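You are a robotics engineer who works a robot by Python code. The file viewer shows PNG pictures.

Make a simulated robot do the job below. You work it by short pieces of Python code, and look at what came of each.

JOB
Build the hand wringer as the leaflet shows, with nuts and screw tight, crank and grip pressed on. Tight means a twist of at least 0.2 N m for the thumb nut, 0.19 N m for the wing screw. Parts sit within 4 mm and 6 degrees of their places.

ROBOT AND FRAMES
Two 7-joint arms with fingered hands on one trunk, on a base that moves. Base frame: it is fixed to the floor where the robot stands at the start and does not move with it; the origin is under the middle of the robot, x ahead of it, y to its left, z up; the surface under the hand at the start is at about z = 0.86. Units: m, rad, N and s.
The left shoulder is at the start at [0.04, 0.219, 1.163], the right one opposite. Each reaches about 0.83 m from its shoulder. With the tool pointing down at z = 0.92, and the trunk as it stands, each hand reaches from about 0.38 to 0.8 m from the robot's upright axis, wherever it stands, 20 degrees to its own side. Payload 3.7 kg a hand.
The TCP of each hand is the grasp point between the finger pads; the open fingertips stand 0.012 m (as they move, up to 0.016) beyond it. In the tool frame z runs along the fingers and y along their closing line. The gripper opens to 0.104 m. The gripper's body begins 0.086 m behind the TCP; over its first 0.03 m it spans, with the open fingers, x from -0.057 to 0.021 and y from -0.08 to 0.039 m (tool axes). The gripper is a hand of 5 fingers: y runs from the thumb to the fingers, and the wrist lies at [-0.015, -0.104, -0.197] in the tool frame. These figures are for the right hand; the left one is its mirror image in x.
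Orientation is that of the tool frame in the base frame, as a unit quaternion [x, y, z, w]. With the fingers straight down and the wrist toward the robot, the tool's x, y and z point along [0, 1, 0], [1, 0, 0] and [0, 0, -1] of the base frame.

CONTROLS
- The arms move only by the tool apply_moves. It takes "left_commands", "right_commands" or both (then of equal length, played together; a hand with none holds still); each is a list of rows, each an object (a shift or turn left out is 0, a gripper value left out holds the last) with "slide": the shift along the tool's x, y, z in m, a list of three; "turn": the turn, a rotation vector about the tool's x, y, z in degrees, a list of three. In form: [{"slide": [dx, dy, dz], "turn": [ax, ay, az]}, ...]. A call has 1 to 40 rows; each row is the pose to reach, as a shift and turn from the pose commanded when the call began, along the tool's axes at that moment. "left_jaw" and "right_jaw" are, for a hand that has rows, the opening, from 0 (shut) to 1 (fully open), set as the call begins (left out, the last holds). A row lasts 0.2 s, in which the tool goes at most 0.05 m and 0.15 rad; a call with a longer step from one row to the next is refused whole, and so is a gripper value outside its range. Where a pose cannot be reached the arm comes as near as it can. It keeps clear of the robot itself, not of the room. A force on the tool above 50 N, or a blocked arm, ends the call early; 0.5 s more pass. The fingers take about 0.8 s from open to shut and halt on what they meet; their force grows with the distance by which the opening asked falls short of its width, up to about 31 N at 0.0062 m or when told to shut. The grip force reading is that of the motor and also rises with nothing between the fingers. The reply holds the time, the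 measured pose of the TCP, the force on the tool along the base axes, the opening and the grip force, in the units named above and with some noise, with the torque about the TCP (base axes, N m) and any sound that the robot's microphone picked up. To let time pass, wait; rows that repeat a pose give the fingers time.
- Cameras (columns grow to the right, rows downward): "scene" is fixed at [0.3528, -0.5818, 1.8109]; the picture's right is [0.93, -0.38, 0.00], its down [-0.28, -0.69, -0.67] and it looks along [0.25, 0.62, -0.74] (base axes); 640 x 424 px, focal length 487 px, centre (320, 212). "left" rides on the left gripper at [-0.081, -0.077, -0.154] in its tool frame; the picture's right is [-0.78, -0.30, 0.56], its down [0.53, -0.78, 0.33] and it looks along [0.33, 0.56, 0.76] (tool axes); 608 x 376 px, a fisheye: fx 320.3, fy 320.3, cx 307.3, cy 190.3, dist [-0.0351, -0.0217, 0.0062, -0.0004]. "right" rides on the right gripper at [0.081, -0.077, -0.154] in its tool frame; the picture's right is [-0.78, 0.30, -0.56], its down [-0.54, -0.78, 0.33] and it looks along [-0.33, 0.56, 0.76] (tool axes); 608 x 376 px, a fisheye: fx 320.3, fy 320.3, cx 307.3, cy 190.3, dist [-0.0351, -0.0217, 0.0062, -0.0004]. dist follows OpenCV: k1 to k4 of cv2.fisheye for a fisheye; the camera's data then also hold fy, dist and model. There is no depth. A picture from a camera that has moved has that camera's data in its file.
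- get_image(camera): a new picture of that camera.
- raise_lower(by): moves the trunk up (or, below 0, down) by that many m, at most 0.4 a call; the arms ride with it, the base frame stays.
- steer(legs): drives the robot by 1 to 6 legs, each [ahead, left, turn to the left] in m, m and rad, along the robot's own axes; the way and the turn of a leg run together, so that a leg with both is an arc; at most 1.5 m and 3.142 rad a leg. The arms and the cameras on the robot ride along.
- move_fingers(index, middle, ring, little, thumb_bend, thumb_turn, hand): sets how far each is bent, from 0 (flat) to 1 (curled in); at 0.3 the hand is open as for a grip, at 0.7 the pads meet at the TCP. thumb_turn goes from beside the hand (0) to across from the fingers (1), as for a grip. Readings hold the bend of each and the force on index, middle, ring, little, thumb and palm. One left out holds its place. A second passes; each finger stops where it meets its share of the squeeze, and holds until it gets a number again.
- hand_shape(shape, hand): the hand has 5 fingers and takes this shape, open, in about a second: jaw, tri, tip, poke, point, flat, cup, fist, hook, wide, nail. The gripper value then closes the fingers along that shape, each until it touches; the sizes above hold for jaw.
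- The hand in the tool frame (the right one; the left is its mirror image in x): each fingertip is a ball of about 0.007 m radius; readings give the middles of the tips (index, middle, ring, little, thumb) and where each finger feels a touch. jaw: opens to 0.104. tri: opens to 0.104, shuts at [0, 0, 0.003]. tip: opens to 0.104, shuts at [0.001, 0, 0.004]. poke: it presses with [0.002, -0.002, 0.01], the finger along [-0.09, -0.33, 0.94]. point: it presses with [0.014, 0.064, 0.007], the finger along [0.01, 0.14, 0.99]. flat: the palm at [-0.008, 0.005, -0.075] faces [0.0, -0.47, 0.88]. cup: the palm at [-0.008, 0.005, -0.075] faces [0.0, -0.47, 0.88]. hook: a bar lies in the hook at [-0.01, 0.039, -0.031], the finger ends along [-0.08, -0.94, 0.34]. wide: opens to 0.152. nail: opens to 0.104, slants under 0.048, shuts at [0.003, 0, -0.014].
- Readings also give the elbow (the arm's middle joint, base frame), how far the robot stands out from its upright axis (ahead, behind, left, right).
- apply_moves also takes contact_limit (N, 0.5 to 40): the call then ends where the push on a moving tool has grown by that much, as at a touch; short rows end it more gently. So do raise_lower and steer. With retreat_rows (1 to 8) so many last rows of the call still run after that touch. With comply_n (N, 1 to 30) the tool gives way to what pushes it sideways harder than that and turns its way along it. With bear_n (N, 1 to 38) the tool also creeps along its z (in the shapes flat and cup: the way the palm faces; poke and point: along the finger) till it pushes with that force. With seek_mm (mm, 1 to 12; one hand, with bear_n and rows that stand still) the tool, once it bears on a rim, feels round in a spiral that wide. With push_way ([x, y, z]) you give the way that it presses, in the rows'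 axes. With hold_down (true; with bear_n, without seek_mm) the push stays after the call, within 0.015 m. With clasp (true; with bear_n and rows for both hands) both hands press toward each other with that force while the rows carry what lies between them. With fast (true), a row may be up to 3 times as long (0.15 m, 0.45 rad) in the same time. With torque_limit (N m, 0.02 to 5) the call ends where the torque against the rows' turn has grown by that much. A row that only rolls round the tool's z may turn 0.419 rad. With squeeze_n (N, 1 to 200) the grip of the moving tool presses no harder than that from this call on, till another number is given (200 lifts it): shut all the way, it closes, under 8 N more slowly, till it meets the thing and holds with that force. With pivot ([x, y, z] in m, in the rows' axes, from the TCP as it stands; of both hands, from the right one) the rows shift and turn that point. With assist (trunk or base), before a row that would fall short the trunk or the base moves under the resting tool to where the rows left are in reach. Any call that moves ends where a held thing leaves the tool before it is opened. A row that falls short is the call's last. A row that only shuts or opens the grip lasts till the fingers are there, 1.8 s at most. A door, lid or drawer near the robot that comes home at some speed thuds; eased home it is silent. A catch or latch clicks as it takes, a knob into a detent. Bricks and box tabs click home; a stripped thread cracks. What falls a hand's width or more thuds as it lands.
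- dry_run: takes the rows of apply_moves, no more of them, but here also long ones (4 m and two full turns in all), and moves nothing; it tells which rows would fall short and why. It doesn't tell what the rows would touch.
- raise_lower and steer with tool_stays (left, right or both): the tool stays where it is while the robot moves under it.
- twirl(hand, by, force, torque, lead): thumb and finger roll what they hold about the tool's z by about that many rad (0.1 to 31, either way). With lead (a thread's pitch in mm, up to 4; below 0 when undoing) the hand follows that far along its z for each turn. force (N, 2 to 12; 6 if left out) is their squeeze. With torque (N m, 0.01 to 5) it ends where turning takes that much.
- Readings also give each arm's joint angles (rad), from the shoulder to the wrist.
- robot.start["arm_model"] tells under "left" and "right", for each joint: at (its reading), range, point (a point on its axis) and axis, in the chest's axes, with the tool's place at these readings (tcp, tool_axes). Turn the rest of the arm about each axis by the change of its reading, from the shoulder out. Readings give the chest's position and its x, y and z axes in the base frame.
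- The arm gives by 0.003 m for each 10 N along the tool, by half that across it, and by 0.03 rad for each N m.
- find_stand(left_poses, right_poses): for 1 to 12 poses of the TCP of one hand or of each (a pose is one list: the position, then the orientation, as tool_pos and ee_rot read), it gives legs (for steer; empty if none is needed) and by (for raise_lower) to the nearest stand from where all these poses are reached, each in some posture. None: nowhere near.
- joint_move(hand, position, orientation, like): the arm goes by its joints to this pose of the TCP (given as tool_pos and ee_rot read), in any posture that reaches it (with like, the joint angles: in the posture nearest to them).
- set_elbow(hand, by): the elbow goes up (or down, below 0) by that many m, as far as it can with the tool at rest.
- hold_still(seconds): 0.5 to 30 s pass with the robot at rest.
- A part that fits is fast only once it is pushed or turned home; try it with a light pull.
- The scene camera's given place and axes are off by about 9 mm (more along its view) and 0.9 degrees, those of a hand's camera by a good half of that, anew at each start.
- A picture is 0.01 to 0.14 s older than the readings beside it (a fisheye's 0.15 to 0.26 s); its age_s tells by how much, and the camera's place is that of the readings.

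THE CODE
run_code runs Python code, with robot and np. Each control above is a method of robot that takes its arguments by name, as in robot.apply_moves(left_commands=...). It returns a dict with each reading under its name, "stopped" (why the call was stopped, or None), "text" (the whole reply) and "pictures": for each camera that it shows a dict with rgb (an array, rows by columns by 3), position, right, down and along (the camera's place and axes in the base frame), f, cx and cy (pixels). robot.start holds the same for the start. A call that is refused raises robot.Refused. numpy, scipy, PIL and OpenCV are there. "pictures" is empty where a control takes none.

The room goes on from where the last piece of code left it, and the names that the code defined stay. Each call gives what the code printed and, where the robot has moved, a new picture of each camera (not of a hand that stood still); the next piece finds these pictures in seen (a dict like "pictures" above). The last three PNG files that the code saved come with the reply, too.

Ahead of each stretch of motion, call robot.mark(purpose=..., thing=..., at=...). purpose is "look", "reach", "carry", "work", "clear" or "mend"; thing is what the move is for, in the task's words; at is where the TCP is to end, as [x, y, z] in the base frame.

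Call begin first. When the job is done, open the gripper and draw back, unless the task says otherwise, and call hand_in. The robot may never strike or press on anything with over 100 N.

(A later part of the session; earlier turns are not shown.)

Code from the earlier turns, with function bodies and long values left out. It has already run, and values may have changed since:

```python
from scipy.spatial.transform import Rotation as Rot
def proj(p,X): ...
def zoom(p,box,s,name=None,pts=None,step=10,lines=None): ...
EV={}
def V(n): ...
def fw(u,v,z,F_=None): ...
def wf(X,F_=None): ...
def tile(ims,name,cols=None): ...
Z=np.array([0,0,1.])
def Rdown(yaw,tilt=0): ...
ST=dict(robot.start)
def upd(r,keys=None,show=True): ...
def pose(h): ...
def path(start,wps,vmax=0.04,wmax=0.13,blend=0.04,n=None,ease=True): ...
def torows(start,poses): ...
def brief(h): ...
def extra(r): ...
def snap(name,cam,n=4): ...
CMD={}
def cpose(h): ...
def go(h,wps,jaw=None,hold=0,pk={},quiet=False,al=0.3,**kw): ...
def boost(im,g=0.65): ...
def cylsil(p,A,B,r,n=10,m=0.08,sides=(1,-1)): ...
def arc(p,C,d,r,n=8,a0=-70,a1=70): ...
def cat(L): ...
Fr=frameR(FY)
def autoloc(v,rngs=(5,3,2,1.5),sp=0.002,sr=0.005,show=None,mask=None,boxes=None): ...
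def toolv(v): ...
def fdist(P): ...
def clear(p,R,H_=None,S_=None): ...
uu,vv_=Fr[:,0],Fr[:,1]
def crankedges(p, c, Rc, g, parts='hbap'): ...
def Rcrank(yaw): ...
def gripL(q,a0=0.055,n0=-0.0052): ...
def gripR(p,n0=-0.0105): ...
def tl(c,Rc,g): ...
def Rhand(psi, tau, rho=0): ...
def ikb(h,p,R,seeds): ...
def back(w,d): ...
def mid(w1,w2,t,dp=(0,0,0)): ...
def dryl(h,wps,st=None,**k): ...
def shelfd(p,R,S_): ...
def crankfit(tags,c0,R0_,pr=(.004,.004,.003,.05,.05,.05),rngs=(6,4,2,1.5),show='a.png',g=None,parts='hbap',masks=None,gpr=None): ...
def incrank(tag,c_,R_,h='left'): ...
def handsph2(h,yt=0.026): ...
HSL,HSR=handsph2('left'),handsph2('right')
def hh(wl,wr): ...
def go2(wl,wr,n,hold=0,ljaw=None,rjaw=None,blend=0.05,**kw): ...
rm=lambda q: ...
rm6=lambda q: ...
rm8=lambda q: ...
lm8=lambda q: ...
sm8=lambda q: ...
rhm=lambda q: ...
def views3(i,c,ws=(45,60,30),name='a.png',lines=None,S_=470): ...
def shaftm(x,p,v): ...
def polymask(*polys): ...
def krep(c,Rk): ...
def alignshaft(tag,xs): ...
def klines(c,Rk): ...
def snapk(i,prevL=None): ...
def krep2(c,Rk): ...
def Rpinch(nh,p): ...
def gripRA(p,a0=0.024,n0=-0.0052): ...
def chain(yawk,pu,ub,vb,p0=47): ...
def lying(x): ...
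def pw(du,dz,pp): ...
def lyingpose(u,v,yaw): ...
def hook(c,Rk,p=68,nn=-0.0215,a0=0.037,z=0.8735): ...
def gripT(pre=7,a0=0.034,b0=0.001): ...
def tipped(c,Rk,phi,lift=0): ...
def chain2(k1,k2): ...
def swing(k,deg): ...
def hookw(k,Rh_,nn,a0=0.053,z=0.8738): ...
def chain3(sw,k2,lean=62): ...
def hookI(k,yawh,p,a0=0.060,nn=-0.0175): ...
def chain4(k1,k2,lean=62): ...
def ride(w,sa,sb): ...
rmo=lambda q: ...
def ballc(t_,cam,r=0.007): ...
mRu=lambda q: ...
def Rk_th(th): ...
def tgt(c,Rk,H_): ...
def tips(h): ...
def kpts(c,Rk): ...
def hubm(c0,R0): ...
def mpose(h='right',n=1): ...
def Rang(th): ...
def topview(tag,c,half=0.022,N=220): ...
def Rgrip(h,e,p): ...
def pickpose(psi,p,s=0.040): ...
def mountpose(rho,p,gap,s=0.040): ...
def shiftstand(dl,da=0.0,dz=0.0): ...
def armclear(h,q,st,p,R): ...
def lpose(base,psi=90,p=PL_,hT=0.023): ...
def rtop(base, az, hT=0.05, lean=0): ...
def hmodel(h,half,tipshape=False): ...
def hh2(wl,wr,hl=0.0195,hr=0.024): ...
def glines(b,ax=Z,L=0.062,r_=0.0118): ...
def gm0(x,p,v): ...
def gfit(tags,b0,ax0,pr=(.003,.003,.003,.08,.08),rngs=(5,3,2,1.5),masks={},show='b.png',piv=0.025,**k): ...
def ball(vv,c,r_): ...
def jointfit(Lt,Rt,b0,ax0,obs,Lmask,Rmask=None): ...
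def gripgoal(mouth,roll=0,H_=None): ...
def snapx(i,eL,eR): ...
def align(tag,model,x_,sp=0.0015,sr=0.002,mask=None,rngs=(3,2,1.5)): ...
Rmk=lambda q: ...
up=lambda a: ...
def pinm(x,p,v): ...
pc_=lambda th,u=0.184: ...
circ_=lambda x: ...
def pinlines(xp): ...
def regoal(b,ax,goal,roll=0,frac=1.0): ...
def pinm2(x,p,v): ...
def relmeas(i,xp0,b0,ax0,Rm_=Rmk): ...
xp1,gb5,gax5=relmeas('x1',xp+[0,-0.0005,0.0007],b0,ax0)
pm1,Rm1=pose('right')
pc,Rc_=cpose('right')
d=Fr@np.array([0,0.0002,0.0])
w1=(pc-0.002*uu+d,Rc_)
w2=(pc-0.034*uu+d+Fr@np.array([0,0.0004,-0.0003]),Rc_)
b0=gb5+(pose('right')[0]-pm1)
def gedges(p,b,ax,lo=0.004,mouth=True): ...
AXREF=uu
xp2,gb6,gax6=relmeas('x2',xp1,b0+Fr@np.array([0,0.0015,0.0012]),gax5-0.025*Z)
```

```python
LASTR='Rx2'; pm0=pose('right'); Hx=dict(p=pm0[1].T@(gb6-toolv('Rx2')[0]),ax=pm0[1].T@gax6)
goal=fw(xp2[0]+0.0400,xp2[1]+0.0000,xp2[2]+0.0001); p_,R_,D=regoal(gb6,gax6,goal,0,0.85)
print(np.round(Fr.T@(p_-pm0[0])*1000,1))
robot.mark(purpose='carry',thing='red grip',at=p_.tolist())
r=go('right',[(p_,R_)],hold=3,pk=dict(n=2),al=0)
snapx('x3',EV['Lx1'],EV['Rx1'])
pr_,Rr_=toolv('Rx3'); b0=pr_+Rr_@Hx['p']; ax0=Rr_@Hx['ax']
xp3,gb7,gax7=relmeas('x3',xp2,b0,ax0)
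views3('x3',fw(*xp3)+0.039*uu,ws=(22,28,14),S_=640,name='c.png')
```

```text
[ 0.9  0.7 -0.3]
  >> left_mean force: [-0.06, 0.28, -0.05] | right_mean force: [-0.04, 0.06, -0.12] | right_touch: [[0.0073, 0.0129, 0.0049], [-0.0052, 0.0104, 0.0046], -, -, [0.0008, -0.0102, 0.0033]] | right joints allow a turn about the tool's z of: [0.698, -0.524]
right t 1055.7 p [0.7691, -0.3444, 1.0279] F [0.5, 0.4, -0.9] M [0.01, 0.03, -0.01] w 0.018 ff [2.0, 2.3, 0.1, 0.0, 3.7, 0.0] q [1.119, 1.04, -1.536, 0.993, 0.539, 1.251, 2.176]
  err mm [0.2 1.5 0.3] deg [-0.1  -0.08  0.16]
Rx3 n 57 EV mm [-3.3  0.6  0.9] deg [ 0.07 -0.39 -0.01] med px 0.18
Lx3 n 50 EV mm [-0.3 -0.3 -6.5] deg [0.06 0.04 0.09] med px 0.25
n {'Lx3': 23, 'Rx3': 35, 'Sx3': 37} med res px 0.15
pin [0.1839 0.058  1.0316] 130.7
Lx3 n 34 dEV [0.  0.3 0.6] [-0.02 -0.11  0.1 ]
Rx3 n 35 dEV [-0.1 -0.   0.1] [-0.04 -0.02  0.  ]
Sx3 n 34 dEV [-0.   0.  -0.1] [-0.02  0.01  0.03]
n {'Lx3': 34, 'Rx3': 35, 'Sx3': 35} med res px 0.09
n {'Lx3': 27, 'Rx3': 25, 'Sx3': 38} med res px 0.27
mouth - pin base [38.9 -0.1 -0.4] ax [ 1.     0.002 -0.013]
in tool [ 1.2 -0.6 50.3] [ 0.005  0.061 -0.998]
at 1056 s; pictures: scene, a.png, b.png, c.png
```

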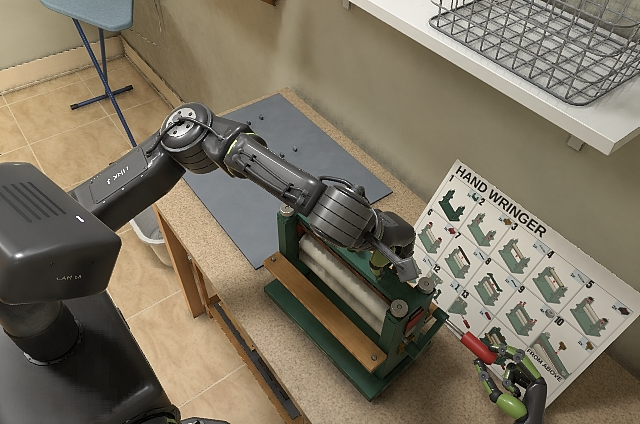

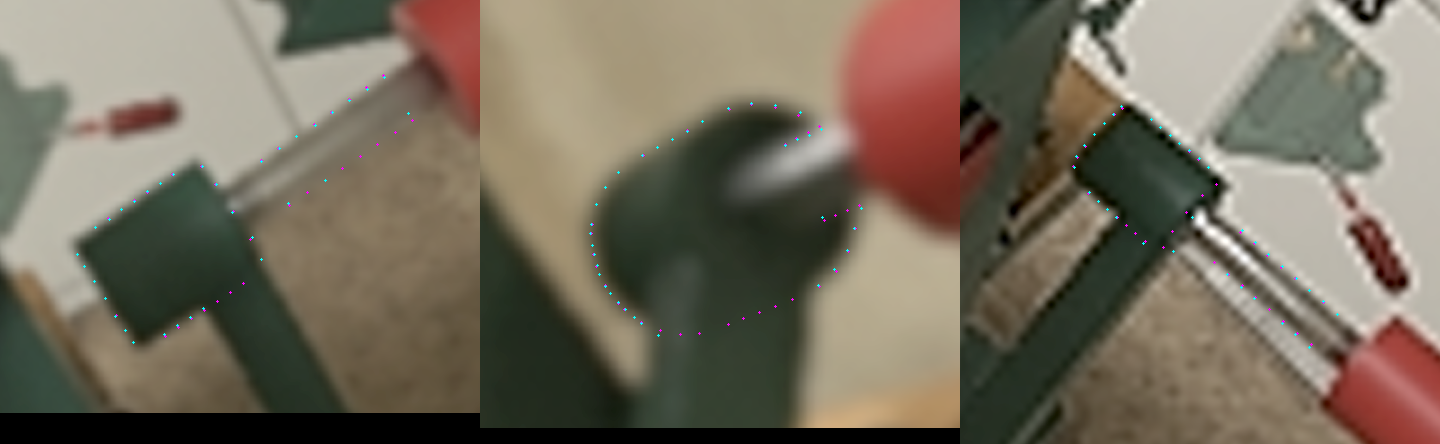

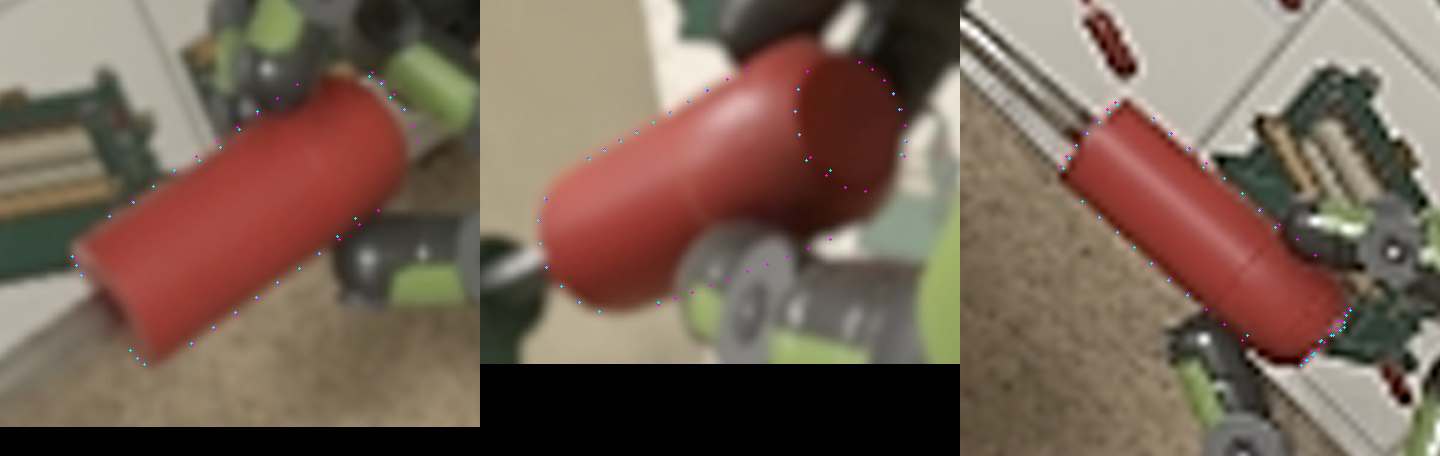

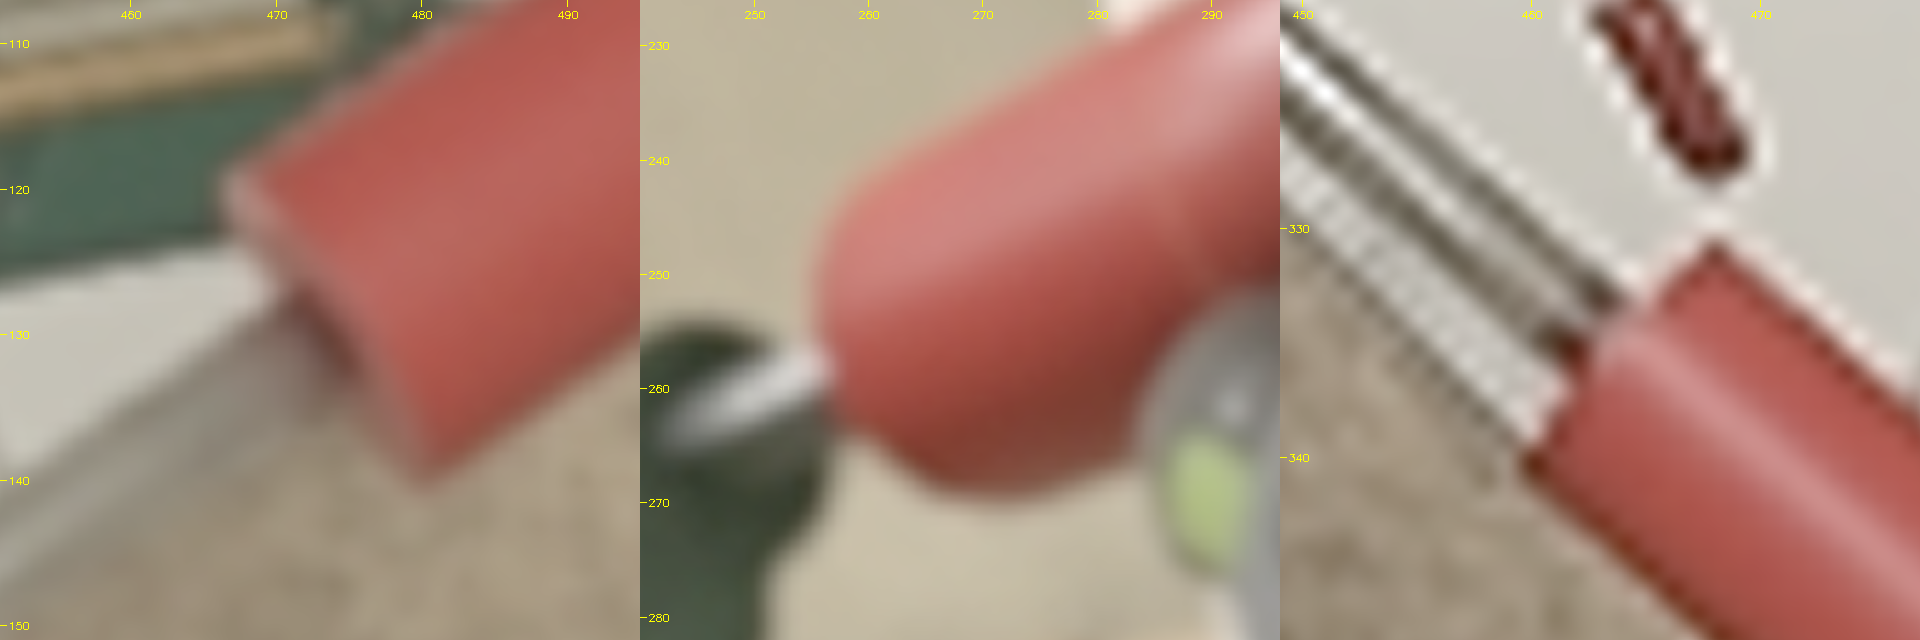

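```python
pm1,Rm1=pose('right'); pc,Rc_=cpose('right')
d=Fr@np.array([0,0.0004,0.0001])
w1=(pc-0.003*uu+d,Rc_); w2=(pc-0.028*uu+d+Fr@np.array([0,0.0005,0.0]),Rc_)
ps=path((pc,Rc_),[w1],n=4,ease=False)+path(w1,[w2],n=11,ease=False)+[w2]*2
robot.mark(purpose='carry',thing='red grip',at=w2[0].tolist())
r=upd(robot.apply_moves(right_commands=torows((pc,Rc_),ps),contact_limit=2.0)); extra(r); CMD['right']=pose('right') if r['stopped'] else w2; brief('right')
print('moved',np.round(Fr.T@(pose('right')[0]-pm1)*1000,1),'F',np.round(Fr.T@np.array(ST['right_contact_force']),1))
print(np.round(np.array(ST['right_fingertips'])[[0,1,4]]*1000,1).tolist())
snapx('x4',EV['Lx1'],EV['Rx1'])
b0=gb7+(pose('right')[0]-pm1)
views3('x4',fw(*xp3)+0.03*uu,ws=(55,60,35),lines=pinlines(xp3)+glines(b0,gax7,0.056,0.012),S_=640)
```

```text
>> left_mean force: [0.12, -0.3, -0.27] | right_mean force: [-0.65, -0.58, -0.42] | right_touch: [[0.0064, 0.0134, 0.0029], [-0.0052, 0.0107, 0.0044], -, -, [0.0021, -0.0095, 0.0033]] | right joints allow a turn about the tool's z of: [0.698, -0.698]
right t 1059.3 p [0.7615, -0.3185, 1.0283] F [-1.0, -0.3, -0.3] M [-0.01, -0.01, 0.03] w 0.0174 ff [1.6, 2.6, 0.0, 0.0, 4.5, 0.0] q [1.11, 1.047, -1.52, 1.1, 0.55, 1.166, 2.126]
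moved [-27.    1.2   0.4] F [-0.  -1.  -0.3]
[[8.9, 18.6, 4.5], [-8.9, 13.7, 4.1], [1.4, -16.5, 2.9]]
Rx4 n 52 EV mm [-2.6  0.7  1. ] deg [ 0.04 -0.32 -0.02] med px 0.17
Lx4 n 52 EV mm [-0.2 -0.5 -6.6] deg [0.09 0.04 0.09] med px 0.24
at 1059 s; pictures: scene, right, a.png
```

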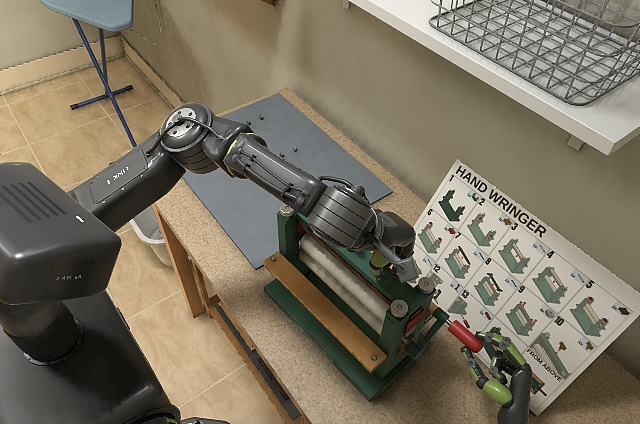

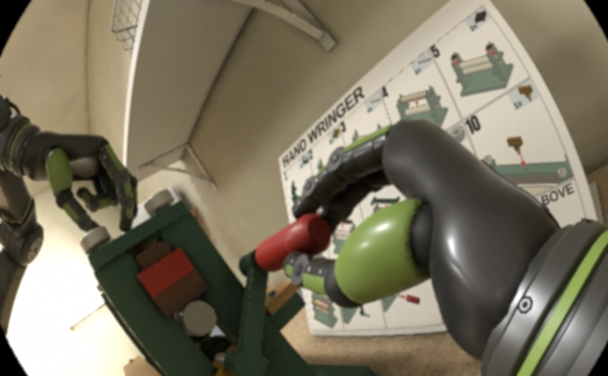

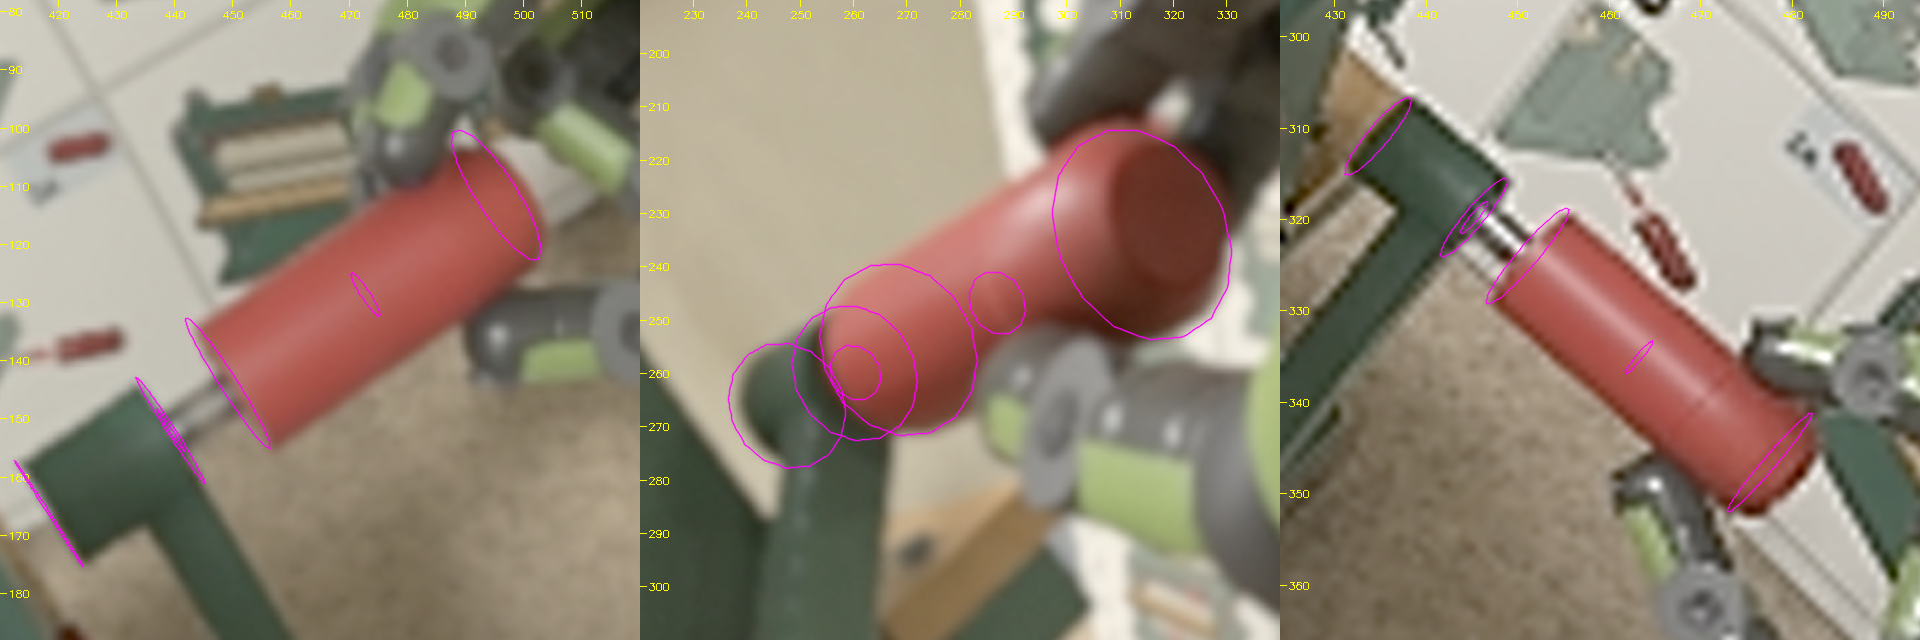

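```python
pc,Rc_=cpose('right')
robot.mark(purpose='clear',thing='red grip (let go, to press on its end)',at=(pc+0.032*uu).tolist())
r=go('right',[(pc,Rc_)],jaw=0.31,hold=3,pk=dict(n=1),al=0)
snapx('x5',EV['Lx1'],EV['Rx1'])
views3('x5',fw(*xp3)+0.03*uu,ws=(55,60,35),lines=pinlines(xp3)+glines(b0,gax7,0.056,0.012),S_=640)
```

```text
>> left_mean force: [-0.01, 0.24, -0.06] | right_mean force: [-0.13, -0.17, -0.27] | right joints allow a turn about the tool's z of: [0.698, -0.698]
right t 1061.0 p [0.7618, -0.3173, 1.0272] F [0.3, 0.0, 0.0] M [0.04, 0.01, -0.03] w 0.0324 ff [0.0, 0.1, 0.0, 0.1, 0.0, 0.0] q [1.108, 1.045, -1.52, 1.1, 0.552, 1.164, 2.124]
  err mm [ 1.2  1.8 -0.5] deg [-0.13 -0.23  0.08]
Rx5 n 52 EV mm [-3.5  0.1  0.6] deg [ 0.03 -0.13 -0.01] med px 0.17
Lx5 n 54 EV mm [-0.2 -0.4 -6.1] deg [0.09 0.02 0.14] med px 0.27
at 1061 s; pictures: scene, right, a.png
```

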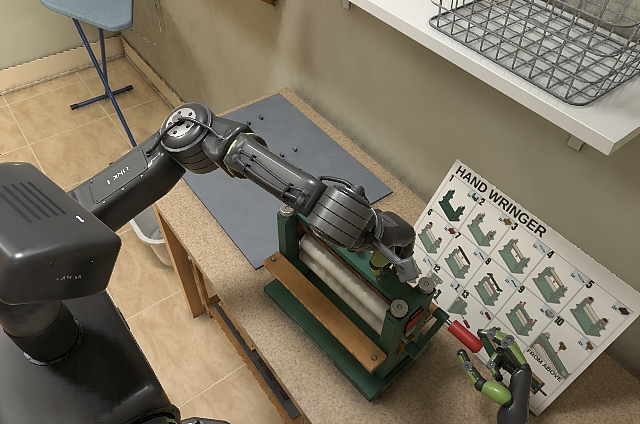

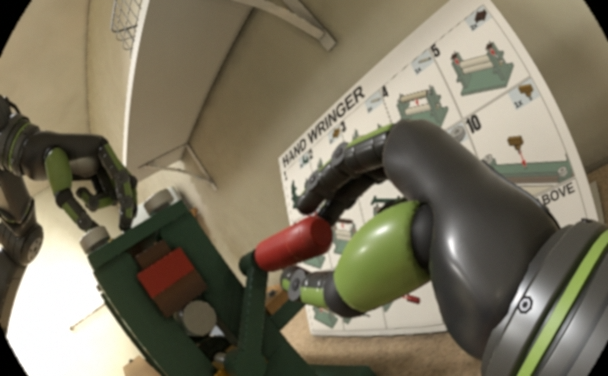

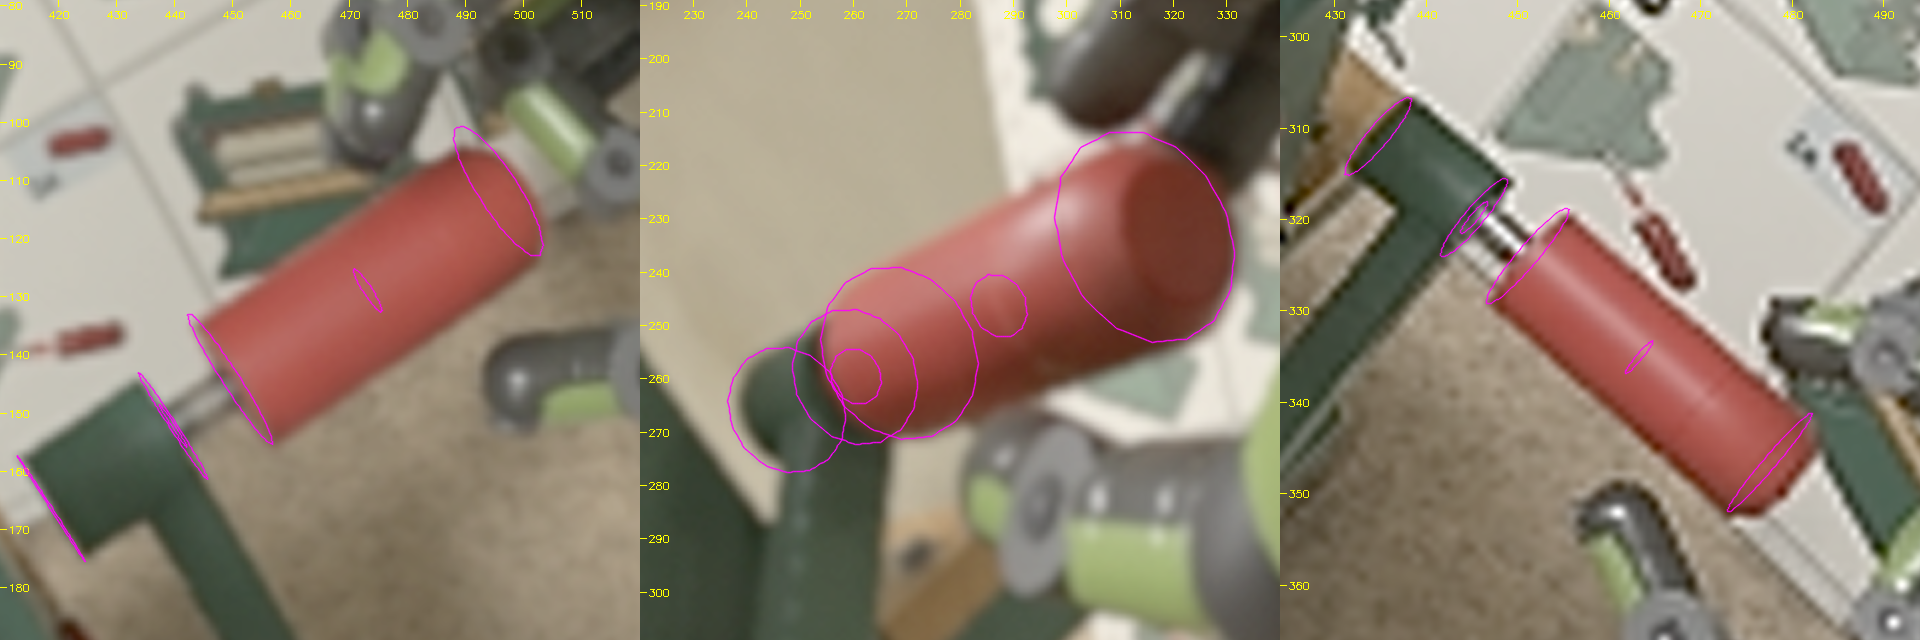

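```python
sl,sr=cpose('left'),cpose('right')
pv,Rv=toolv('Rx5'); gb8,gax8=gfit(['Lx5','Rx5','Sx5'],b0,gax7-0.02*Z,pr=(.003,.003,.003,.04,.04),rngs=(3,2,1.5),masks={'Rx5':lambda q:q[:,0]>0},show=None)
endc=gb8+0.062*gax8; print('end',wf(endc),'in tool',np.round(Rv.T@(endc-pv)*1000,1))
cl=np.array([0,0.0017,0.0035])
want=endc+0.012*uu; dsh=want-(pv+Rv@cl); print(np.round(Fr.T@dsh*1000,1))
wr=(sr[0]+dsh,sr[1]); wl=(sl[0]-0.0115*Z,sl[1])
robot.mark(purpose='work',thing='red grip (press it home; left hand steadies the frame)',at=wr[0].tolist())
r=go2([wl],[wr],n=5,hold=0)
pl,Rl=cpose('left')
r=upd(robot.apply_moves(left_commands=torows((pl,Rl),[(pl,Rl)]*6),bear_n=12,hold_down=True)); extra(r); CMD['left']=pose('left'); brief('left'); brief('right')
snapx('x6',EV['Lv5'],EV['Rx1'])
views3('x6',fw(*xp3)+0.05*uu,ws=(55,60,35),lines=pinlines(xp3)+glines(gb8,gax8,0.056,0.012),S_=640)
pv,Rv=toolv('Rx6'); print('end in tool',np.round(Rv.T@(endc-pv)*1000,1))
```

```text
n {'Lx5': 23, 'Rx5': 38, 'Sx5': 41} med res px 0.27
end [0.2575 0.0587 1.0296] in tool [  1.5   1.4 -13.3]
[28.8 -1.7  0.4]
  >> left joints allow a turn about the tool's z of: [2.269, -0.524] | right joints allow a turn about the tool's z of: [0.698, -0.524]
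left t 1062.4 p [0.6518, -0.1839, 1.1232] F [0.2, 0.4, -0.2] M [0.04, 0.0, 0.0] w 0.0136 ff [0.0, 0.0, 0.0, 0.1, 0.1, 0.0] q [2.009, -0.117, -1.539, 1.319, 1.349, -1.607, 1.477]
  err mm [-0.5 -0.8 -2.3]
right t 1062.4 p [0.7702, -0.3468, 1.0283] F [0.3, -0.2, 0.0] M [0.0, -0.02, -0.02] w 0.0324 ff [0.0, 0.0, 0.0, 0.0, 0.0, 0.0] q [1.112, 1.042, -1.52, 0.993, 0.529, 1.251, 2.183]
  err mm [1.9 0.1 0.2]
  >> left_mean force: [0.82, 0.21, 8.1] | left_still pressing with: 12 | right_mean force: [0.08, 0.04, 0.17] | left joints allow a turn about the tool's z of: [2.269, -0.524]
left t 1063.8 p [0.6503, -0.183, 1.1179] F [0.6, 0.8, 13.9] M [0.0, -0.34, 0.07] w 0.0142 ff [0.1, 0.1, 0.0, 0.0, 0.0, 0.1] q [1.995, -0.11, -1.546, 1.339, 1.328, -1.597, 1.496]
right t 1063.8 p [0.7687, -0.3453, 1.0286] F [-0.7, -0.6, -0.6] M [-0.01, 0.02, -0.02] w 0.0324 ff [0.0, 0.0, 0.0, 0.0, 0.0, 0.1] q [1.11, 1.038, -1.52, 0.988, 0.529, 1.253, 2.183]
Rx6 n 55 EV mm [-3.   1.8  1. ] deg [ 0.09 -0.18 -0.02] med px 0.24
Lx6 n 46 EV mm [ 0.1 -0.5 -8.6] deg [ 0.09 -0.03 -0.02] med px 0.24
end in tool [-0.7  1.7 16.4]
at 1064 s; pictures: scene, right, left, a.png
```

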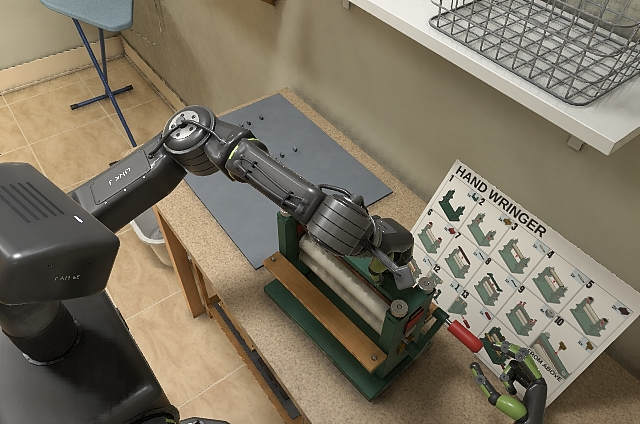

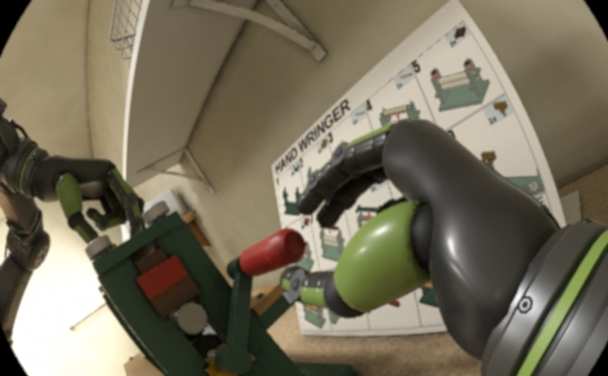

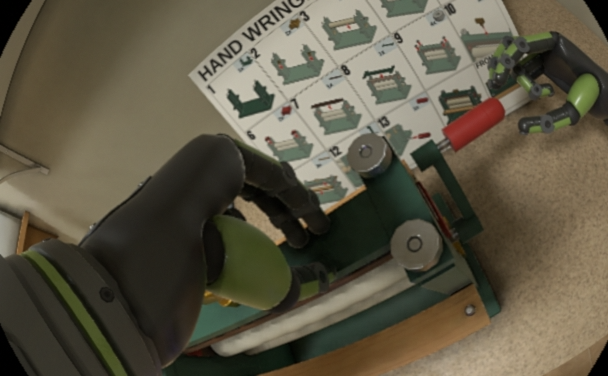

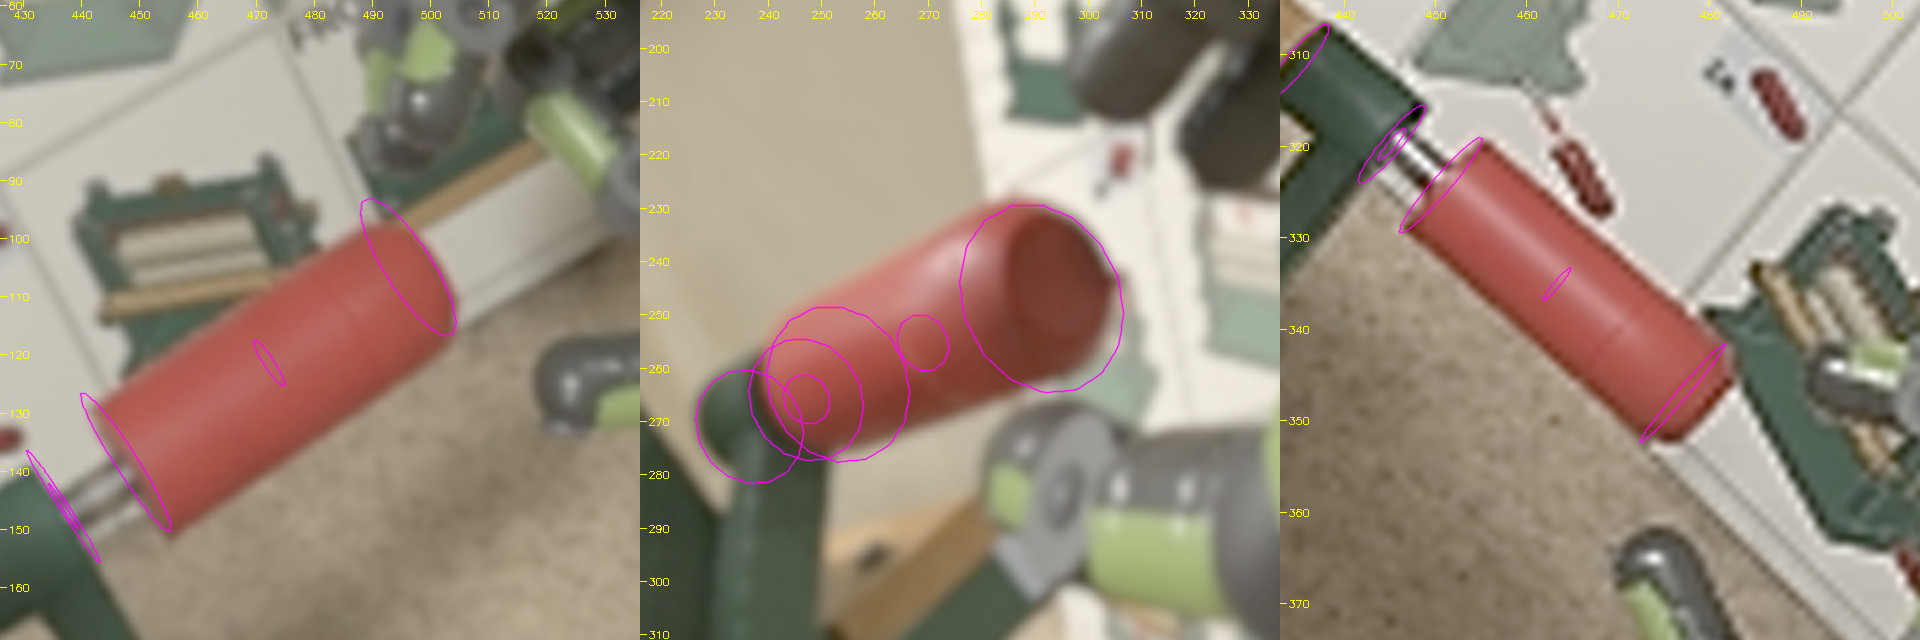

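```python
pc,Rc_=cpose('right'); pm0=pose('right')[0]
robot.mark(purpose='work',thing='red grip (press it home)',at=(pc-0.018*uu).tolist())
r=upd(robot.apply_moves(right_commands=torows((pc,Rc_),[(pc,Rc_)]*14),right_jaw=0.025,bear_n=14,push_way=(Rc_.T@(-uu)).tolist())); extra(r); brief('right'); brief('left')
print('moved',np.round(Fr.T@(pose('right')[0]-pm0)*1000,1),'F',np.round(Fr.T@np.array(ST['right_mean force']),1),np.round(Fr.T@np.array(ST['right_contact_force']),1)); print(ST['right_fingertips'])
snapx('x7',EV['Lv5'],EV['Rx1'])
gH=fw(*xp3)+0.001*uu
views3('x7',fw(*xp3)+0.035*uu,ws=(55,60,35),lines=pinlines(xp3)+glines(gH,uu,0.056,0.012),S_=640)
```

```text
>> left_mean force: [0.82, 0.56, 11.78] | left_still pressing with: 12 | right_mean force: [3.72, -7.29, 0.29] | right joints allow a turn about the tool's z of: [0.698, -0.698] | heard: snap
right t 1067.8 p [0.7635, -0.3235, 1.0291] F [6.5, -15.9, 0.4] M [0.26, 0.16, -0.16] w 0.0021 ff [0.0, 0.0, 0.0, 0.0, 0.0, 0.0] q [1.096, 1.056, -1.501, 1.11, 0.55, 1.152, 2.124]
left t 1067.8 p [0.6516, -0.1839, 1.1176] F [0.5, 0.2, 14.7] M [-0.07, -0.33, 0.05] w 0.0142 ff [0.0, 0.1, 0.0, 0.1, 0.0, 0.1] q [1.995, -0.105, -1.545, 1.346, 1.328, -1.599, 1.497]
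moved [-22.3   2.2   0.5] F [8.1 1.1 0.3] [17.1  1.   0.4]
[[0.0084, 0.0111, 0.0056], [-0.009, 0.0101, 0.0058], [-0.0248, -0.0075, -0.0557], [-0.0366, -0.0079, -0.062], [0.0006, -0.0112, 0.0032]]
Rx7 n 55 EV mm [-2.8  1.6  1. ] deg [ 0.07 -0.23 -0.03] med px 0.2
Lx7 n 46 EV mm [-0.1 -0.8 -0.2] deg [0.02 0.18 0.04] med px 0.15
at 1069 s; pictures: scene, right, a.png
```

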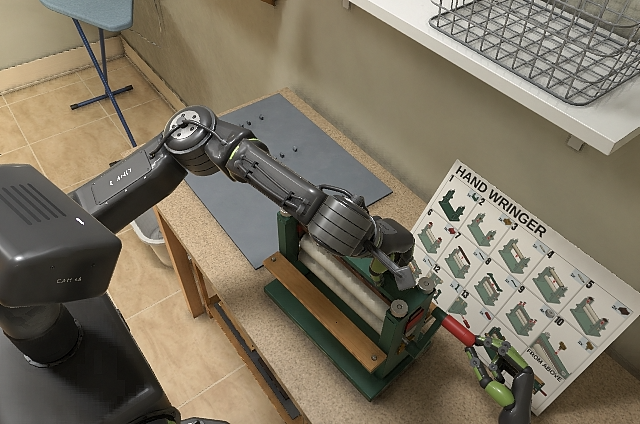

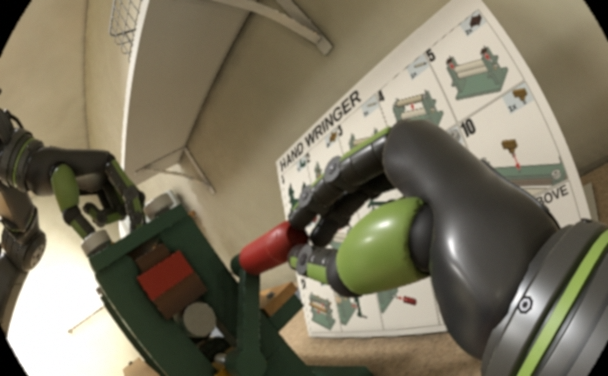

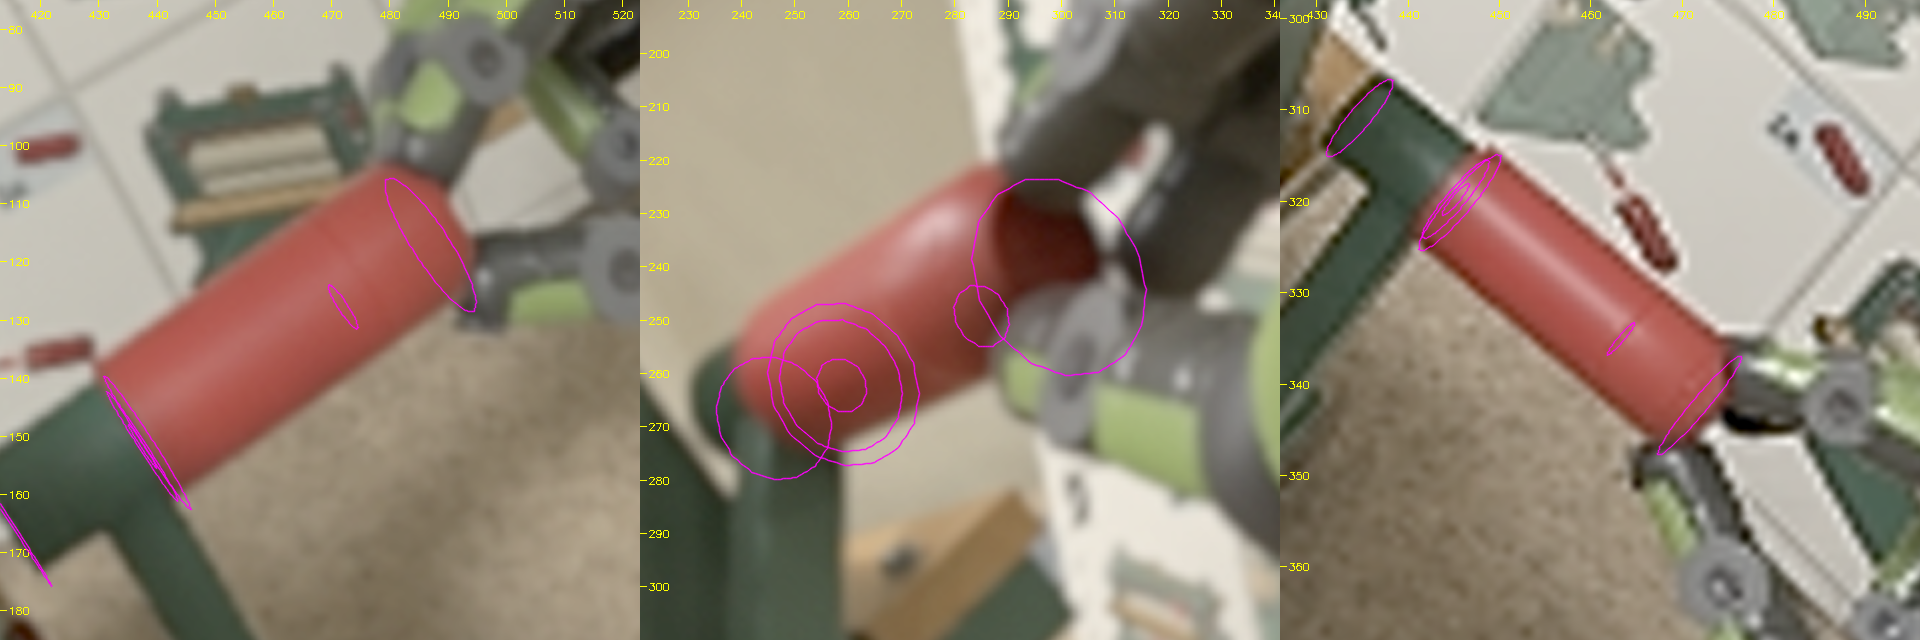

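```python
sl=pose('left'); sr=pose('right'); CMD['left']=sl; CMD['right']=sr
lpark=(fw(-0.33,-0.10,1.17),Rdown(19))
wl=[(sl[0]+0.075*Z,sl[1]),(fw(-0.17,-0.06,1.205),Rdown(19)),lpark]
D=Rot.from_rotvec(np.radians(22)*uu).as_matrix(); cen=sr[0]+sr[1]@np.array([0,0.002,0.004])
wr1=(sr[0]+0.016*uu,sr[1]); wr2=(cen+D@(sr[0]-cen)+0.016*uu,D@sr[1])
n=16
PL=path(sl,wl,n=n,blend=0.06)+[lpark]*2; PR=path(sr,[wr1],n=3,ease=False)+path(wr1,[wr2],n=7); PR+=[wr2]*(len(PL)-len(PR))
print([clear(*a,S_=HSL)[:22] for a in PL[2:10:2]], np.round(wf(wr2[0]+wr2[1]@[-0.015,-0.104,-0.197]),3))
t=robot.dry_run(left_commands=torows(sl,PL),right_commands=torows(sr,PR))['text'][:100]; print(t)
assert t.startswith('every row')
robot.mark(purpose='clear',thing='frame (left hand draws back; right gets ready for the light pull)',at=lpark[0].tolist())
r=upd(robot.apply_moves(left_commands=torows(sl,PL),right_commands=torows(sr,PR),left_jaw=0.6,right_jaw=0.34)); extra(r)
for h,st in(('left',PL[-1]),('right',PR[-1])):
    m=pose(h); CMD[h]=m; brief(h); print('  err',np.round(Fr.T@(m[0]-st[0])*1000,1))
snap('Lx8','left'); snap('Rx8','right'); snap('Sx8','scene',8); EV['Sx8']=EV['Sf1'].copy(); EV['Lx8']=np.zeros(6); EV['Rx8']=EV['Rx7'].copy(); autoloc('Rx8',rngs=(3,2,1.5),mask=rhm,sp=0.004,sr=0.004)
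gb9,gax9=gfit(['Rx8','Sx8'],fw(xp3[0],0.056,1.0345),uu,pr=(.002,.004,.004,.01,.01),rngs=(5,3,2,1.5),masks={'Rx8':lambda q:q[:,0]>0},show='b.png'); print(wf(gb9),Fr.T@gax9)
pv,Rv=toolv('Rx8'); print('end in tool',np.round(Rv.T@(gb9+0.062*gax9-pv)*1000,1))
```

```text
["hand [(45.1, 'wing', 5", "hand [(45.8, 'wing', 5", "hand [(55.4, 'wing', 0", "hand [(69.7, 'nutsL', "] [ 0.456 -0.004  0.926]
every row is in reach
left fingertips at the last pose, as now bent (base frame): [[0.44, 0.173, 1.1
  >> left_mean force: [-0.2, -0.09, -0.13] | right_mean force: [0.01, -0.02, 0.31] | left joints allow a turn about the tool's z of: [2.967, -2.269] | right joints allow a turn about the tool's z of: [1.047, -0.175]
left t 1076.0 p [0.422, 0.1772, 1.1677] F [0.6, -0.1, -0.1] M [-0.02, 0.03, -0.01] w 0.0612 ff [0.0, 0.1, 0.0, 0.0, 0.1, 0.1] q [2.135, 1.239, -1.328, 2.231, 1.641, -1.752, 1.037]
  err [-2.6 -0.5 -2.3]
right t 1076.0 p [0.7643, -0.3306, 1.0272] F [0.8, 0.0, 0.0] M [-0.02, -0.04, 0.0] w 0.0365 ff [0.0, 0.0, 0.0, 0.0, 0.0, 0.1] q [1.042, 0.841, -1.403, 0.714, 0.548, 1.545, 1.922]
  err [-9.  -2.1 -1.2]
Rx8 n 59 EV mm [-3.7  3.2  2.5] deg [ 0.02 -0.02  0.03] med px 0.42
n {'Rx8': 40, 'Sx8': 42} med res px 0.27
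[0.1825 0.0553 1.0366] [ 0.9999  0.0129 -0.0069]
end in tool [ 5.5  4.5 10.9]
at 1076 s; pictures: scene, right, left, b.png
```

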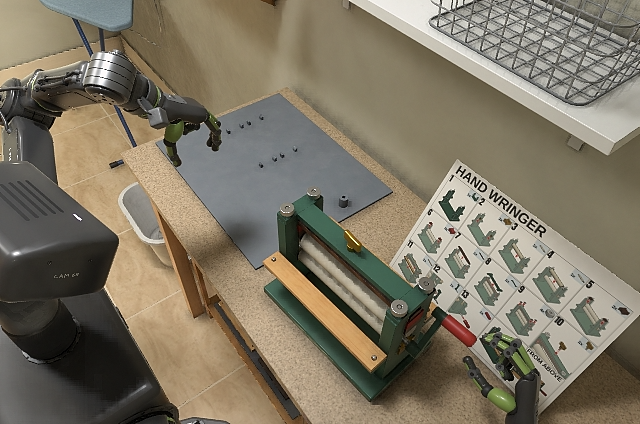

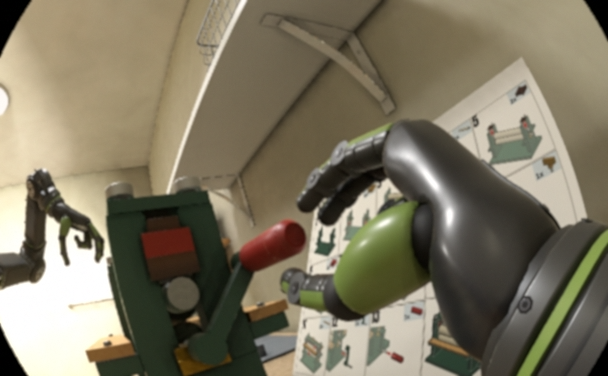

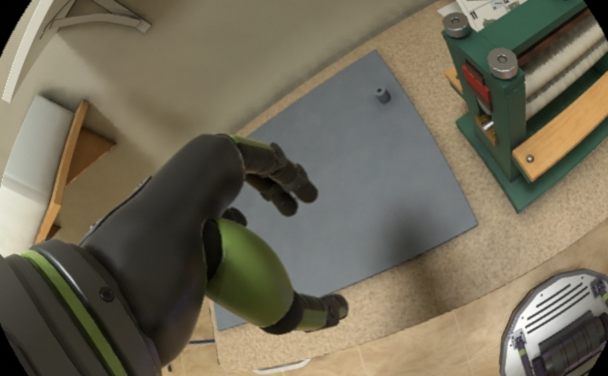

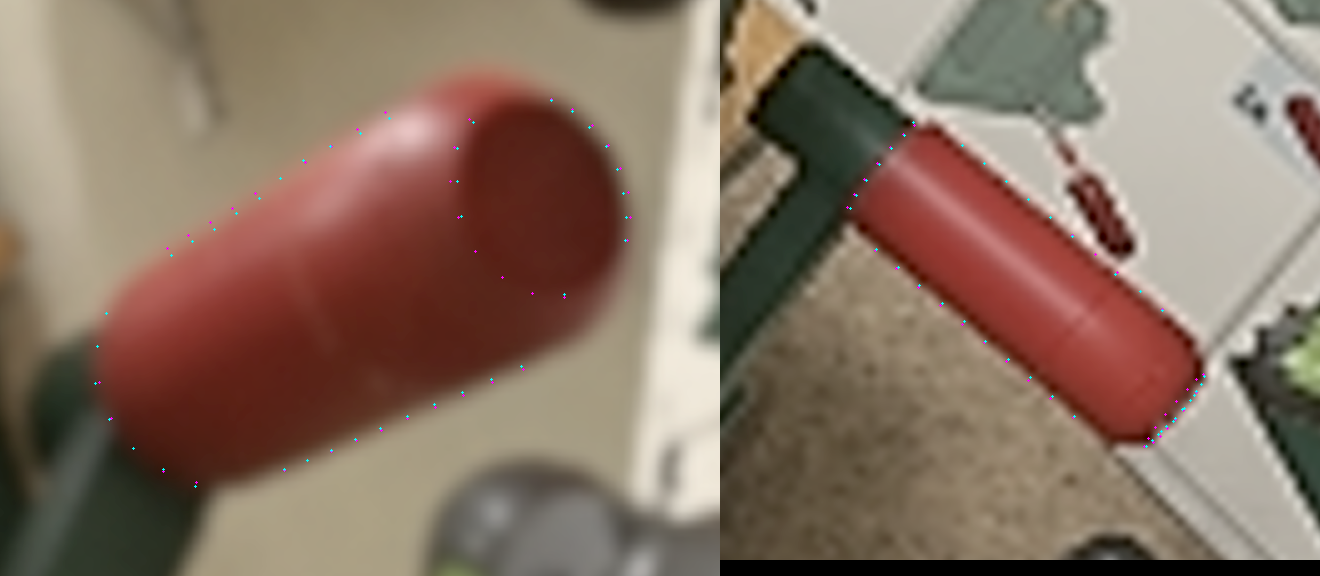

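```python
pv,Rv=toolv('Rx8'); sr=cpose('right')
want=gb9+0.044*gax9; dsh=want-(pv+Rv@np.array([0,0.0015,0.0035])); print(np.round(Fr.T@dsh*1000,1))
w2=(sr[0]+dsh,sr[1]); lat=dsh-uu*(dsh@uu); w1=(sr[0]+lat-0.004*uu,sr[1])
robot.mark(purpose='reach',thing='red grip (for the light pull)',at=w2[0].tolist())
r=go('right',[w1,w2],hold=2,pk=dict(n=6,blend=0.005),al=0,contact_limit=3)
snap('Rx9','right'); EV['Rx9']=EV['Rx8'].copy(); snap('Sx9','scene',3); EV['Sx9']=EV['Sf1'].copy()
pv,Rv=toolv('Rx9'); print('axis in tool',np.round(Rv.T@(want-pv)*1000,1))
ims=[]
for n,w_ in(('Rx9',65),('Sx9',35)):
    vv=dict(V(n)); vv['rgb']=boost(vv['rgb'],0.7); q=proj(vv,(want-0.01*uu)[None])[0]; ims.append(zoom(vv,(q[0]-w_,q[1]-w_,q[0]+w_,q[1]+w_),640/2/w_,lines=glines(gb9,gax9,0.056,0.012)))
tile(ims,'a.png')
```

```text
[-25.1  -2.2   6.4]
  >> left_mean force: [-0.41, -0.3, 0.34] | right_mean force: [0.13, 0.15, 0.03] | right joints allow a turn about the tool's z of: [1.047, -0.349]
right t 1077.9 p [0.7562, -0.3077, 1.0341] F [-0.7, -0.5, -0.1] M [-0.01, -0.02, -0.03] w 0.0365 ff [0.0, 0.0, 0.0, 0.0, 0.1, 0.0] q [1.033, 0.885, -1.391, 0.878, 0.552, 1.44, 1.864]
  err mm [ 2.2 -0.1  0.5] deg [0. 0. 0.]
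axis in tool [0.  1.7 3.9]
at 1078 s; pictures: scene, right, a.png
```

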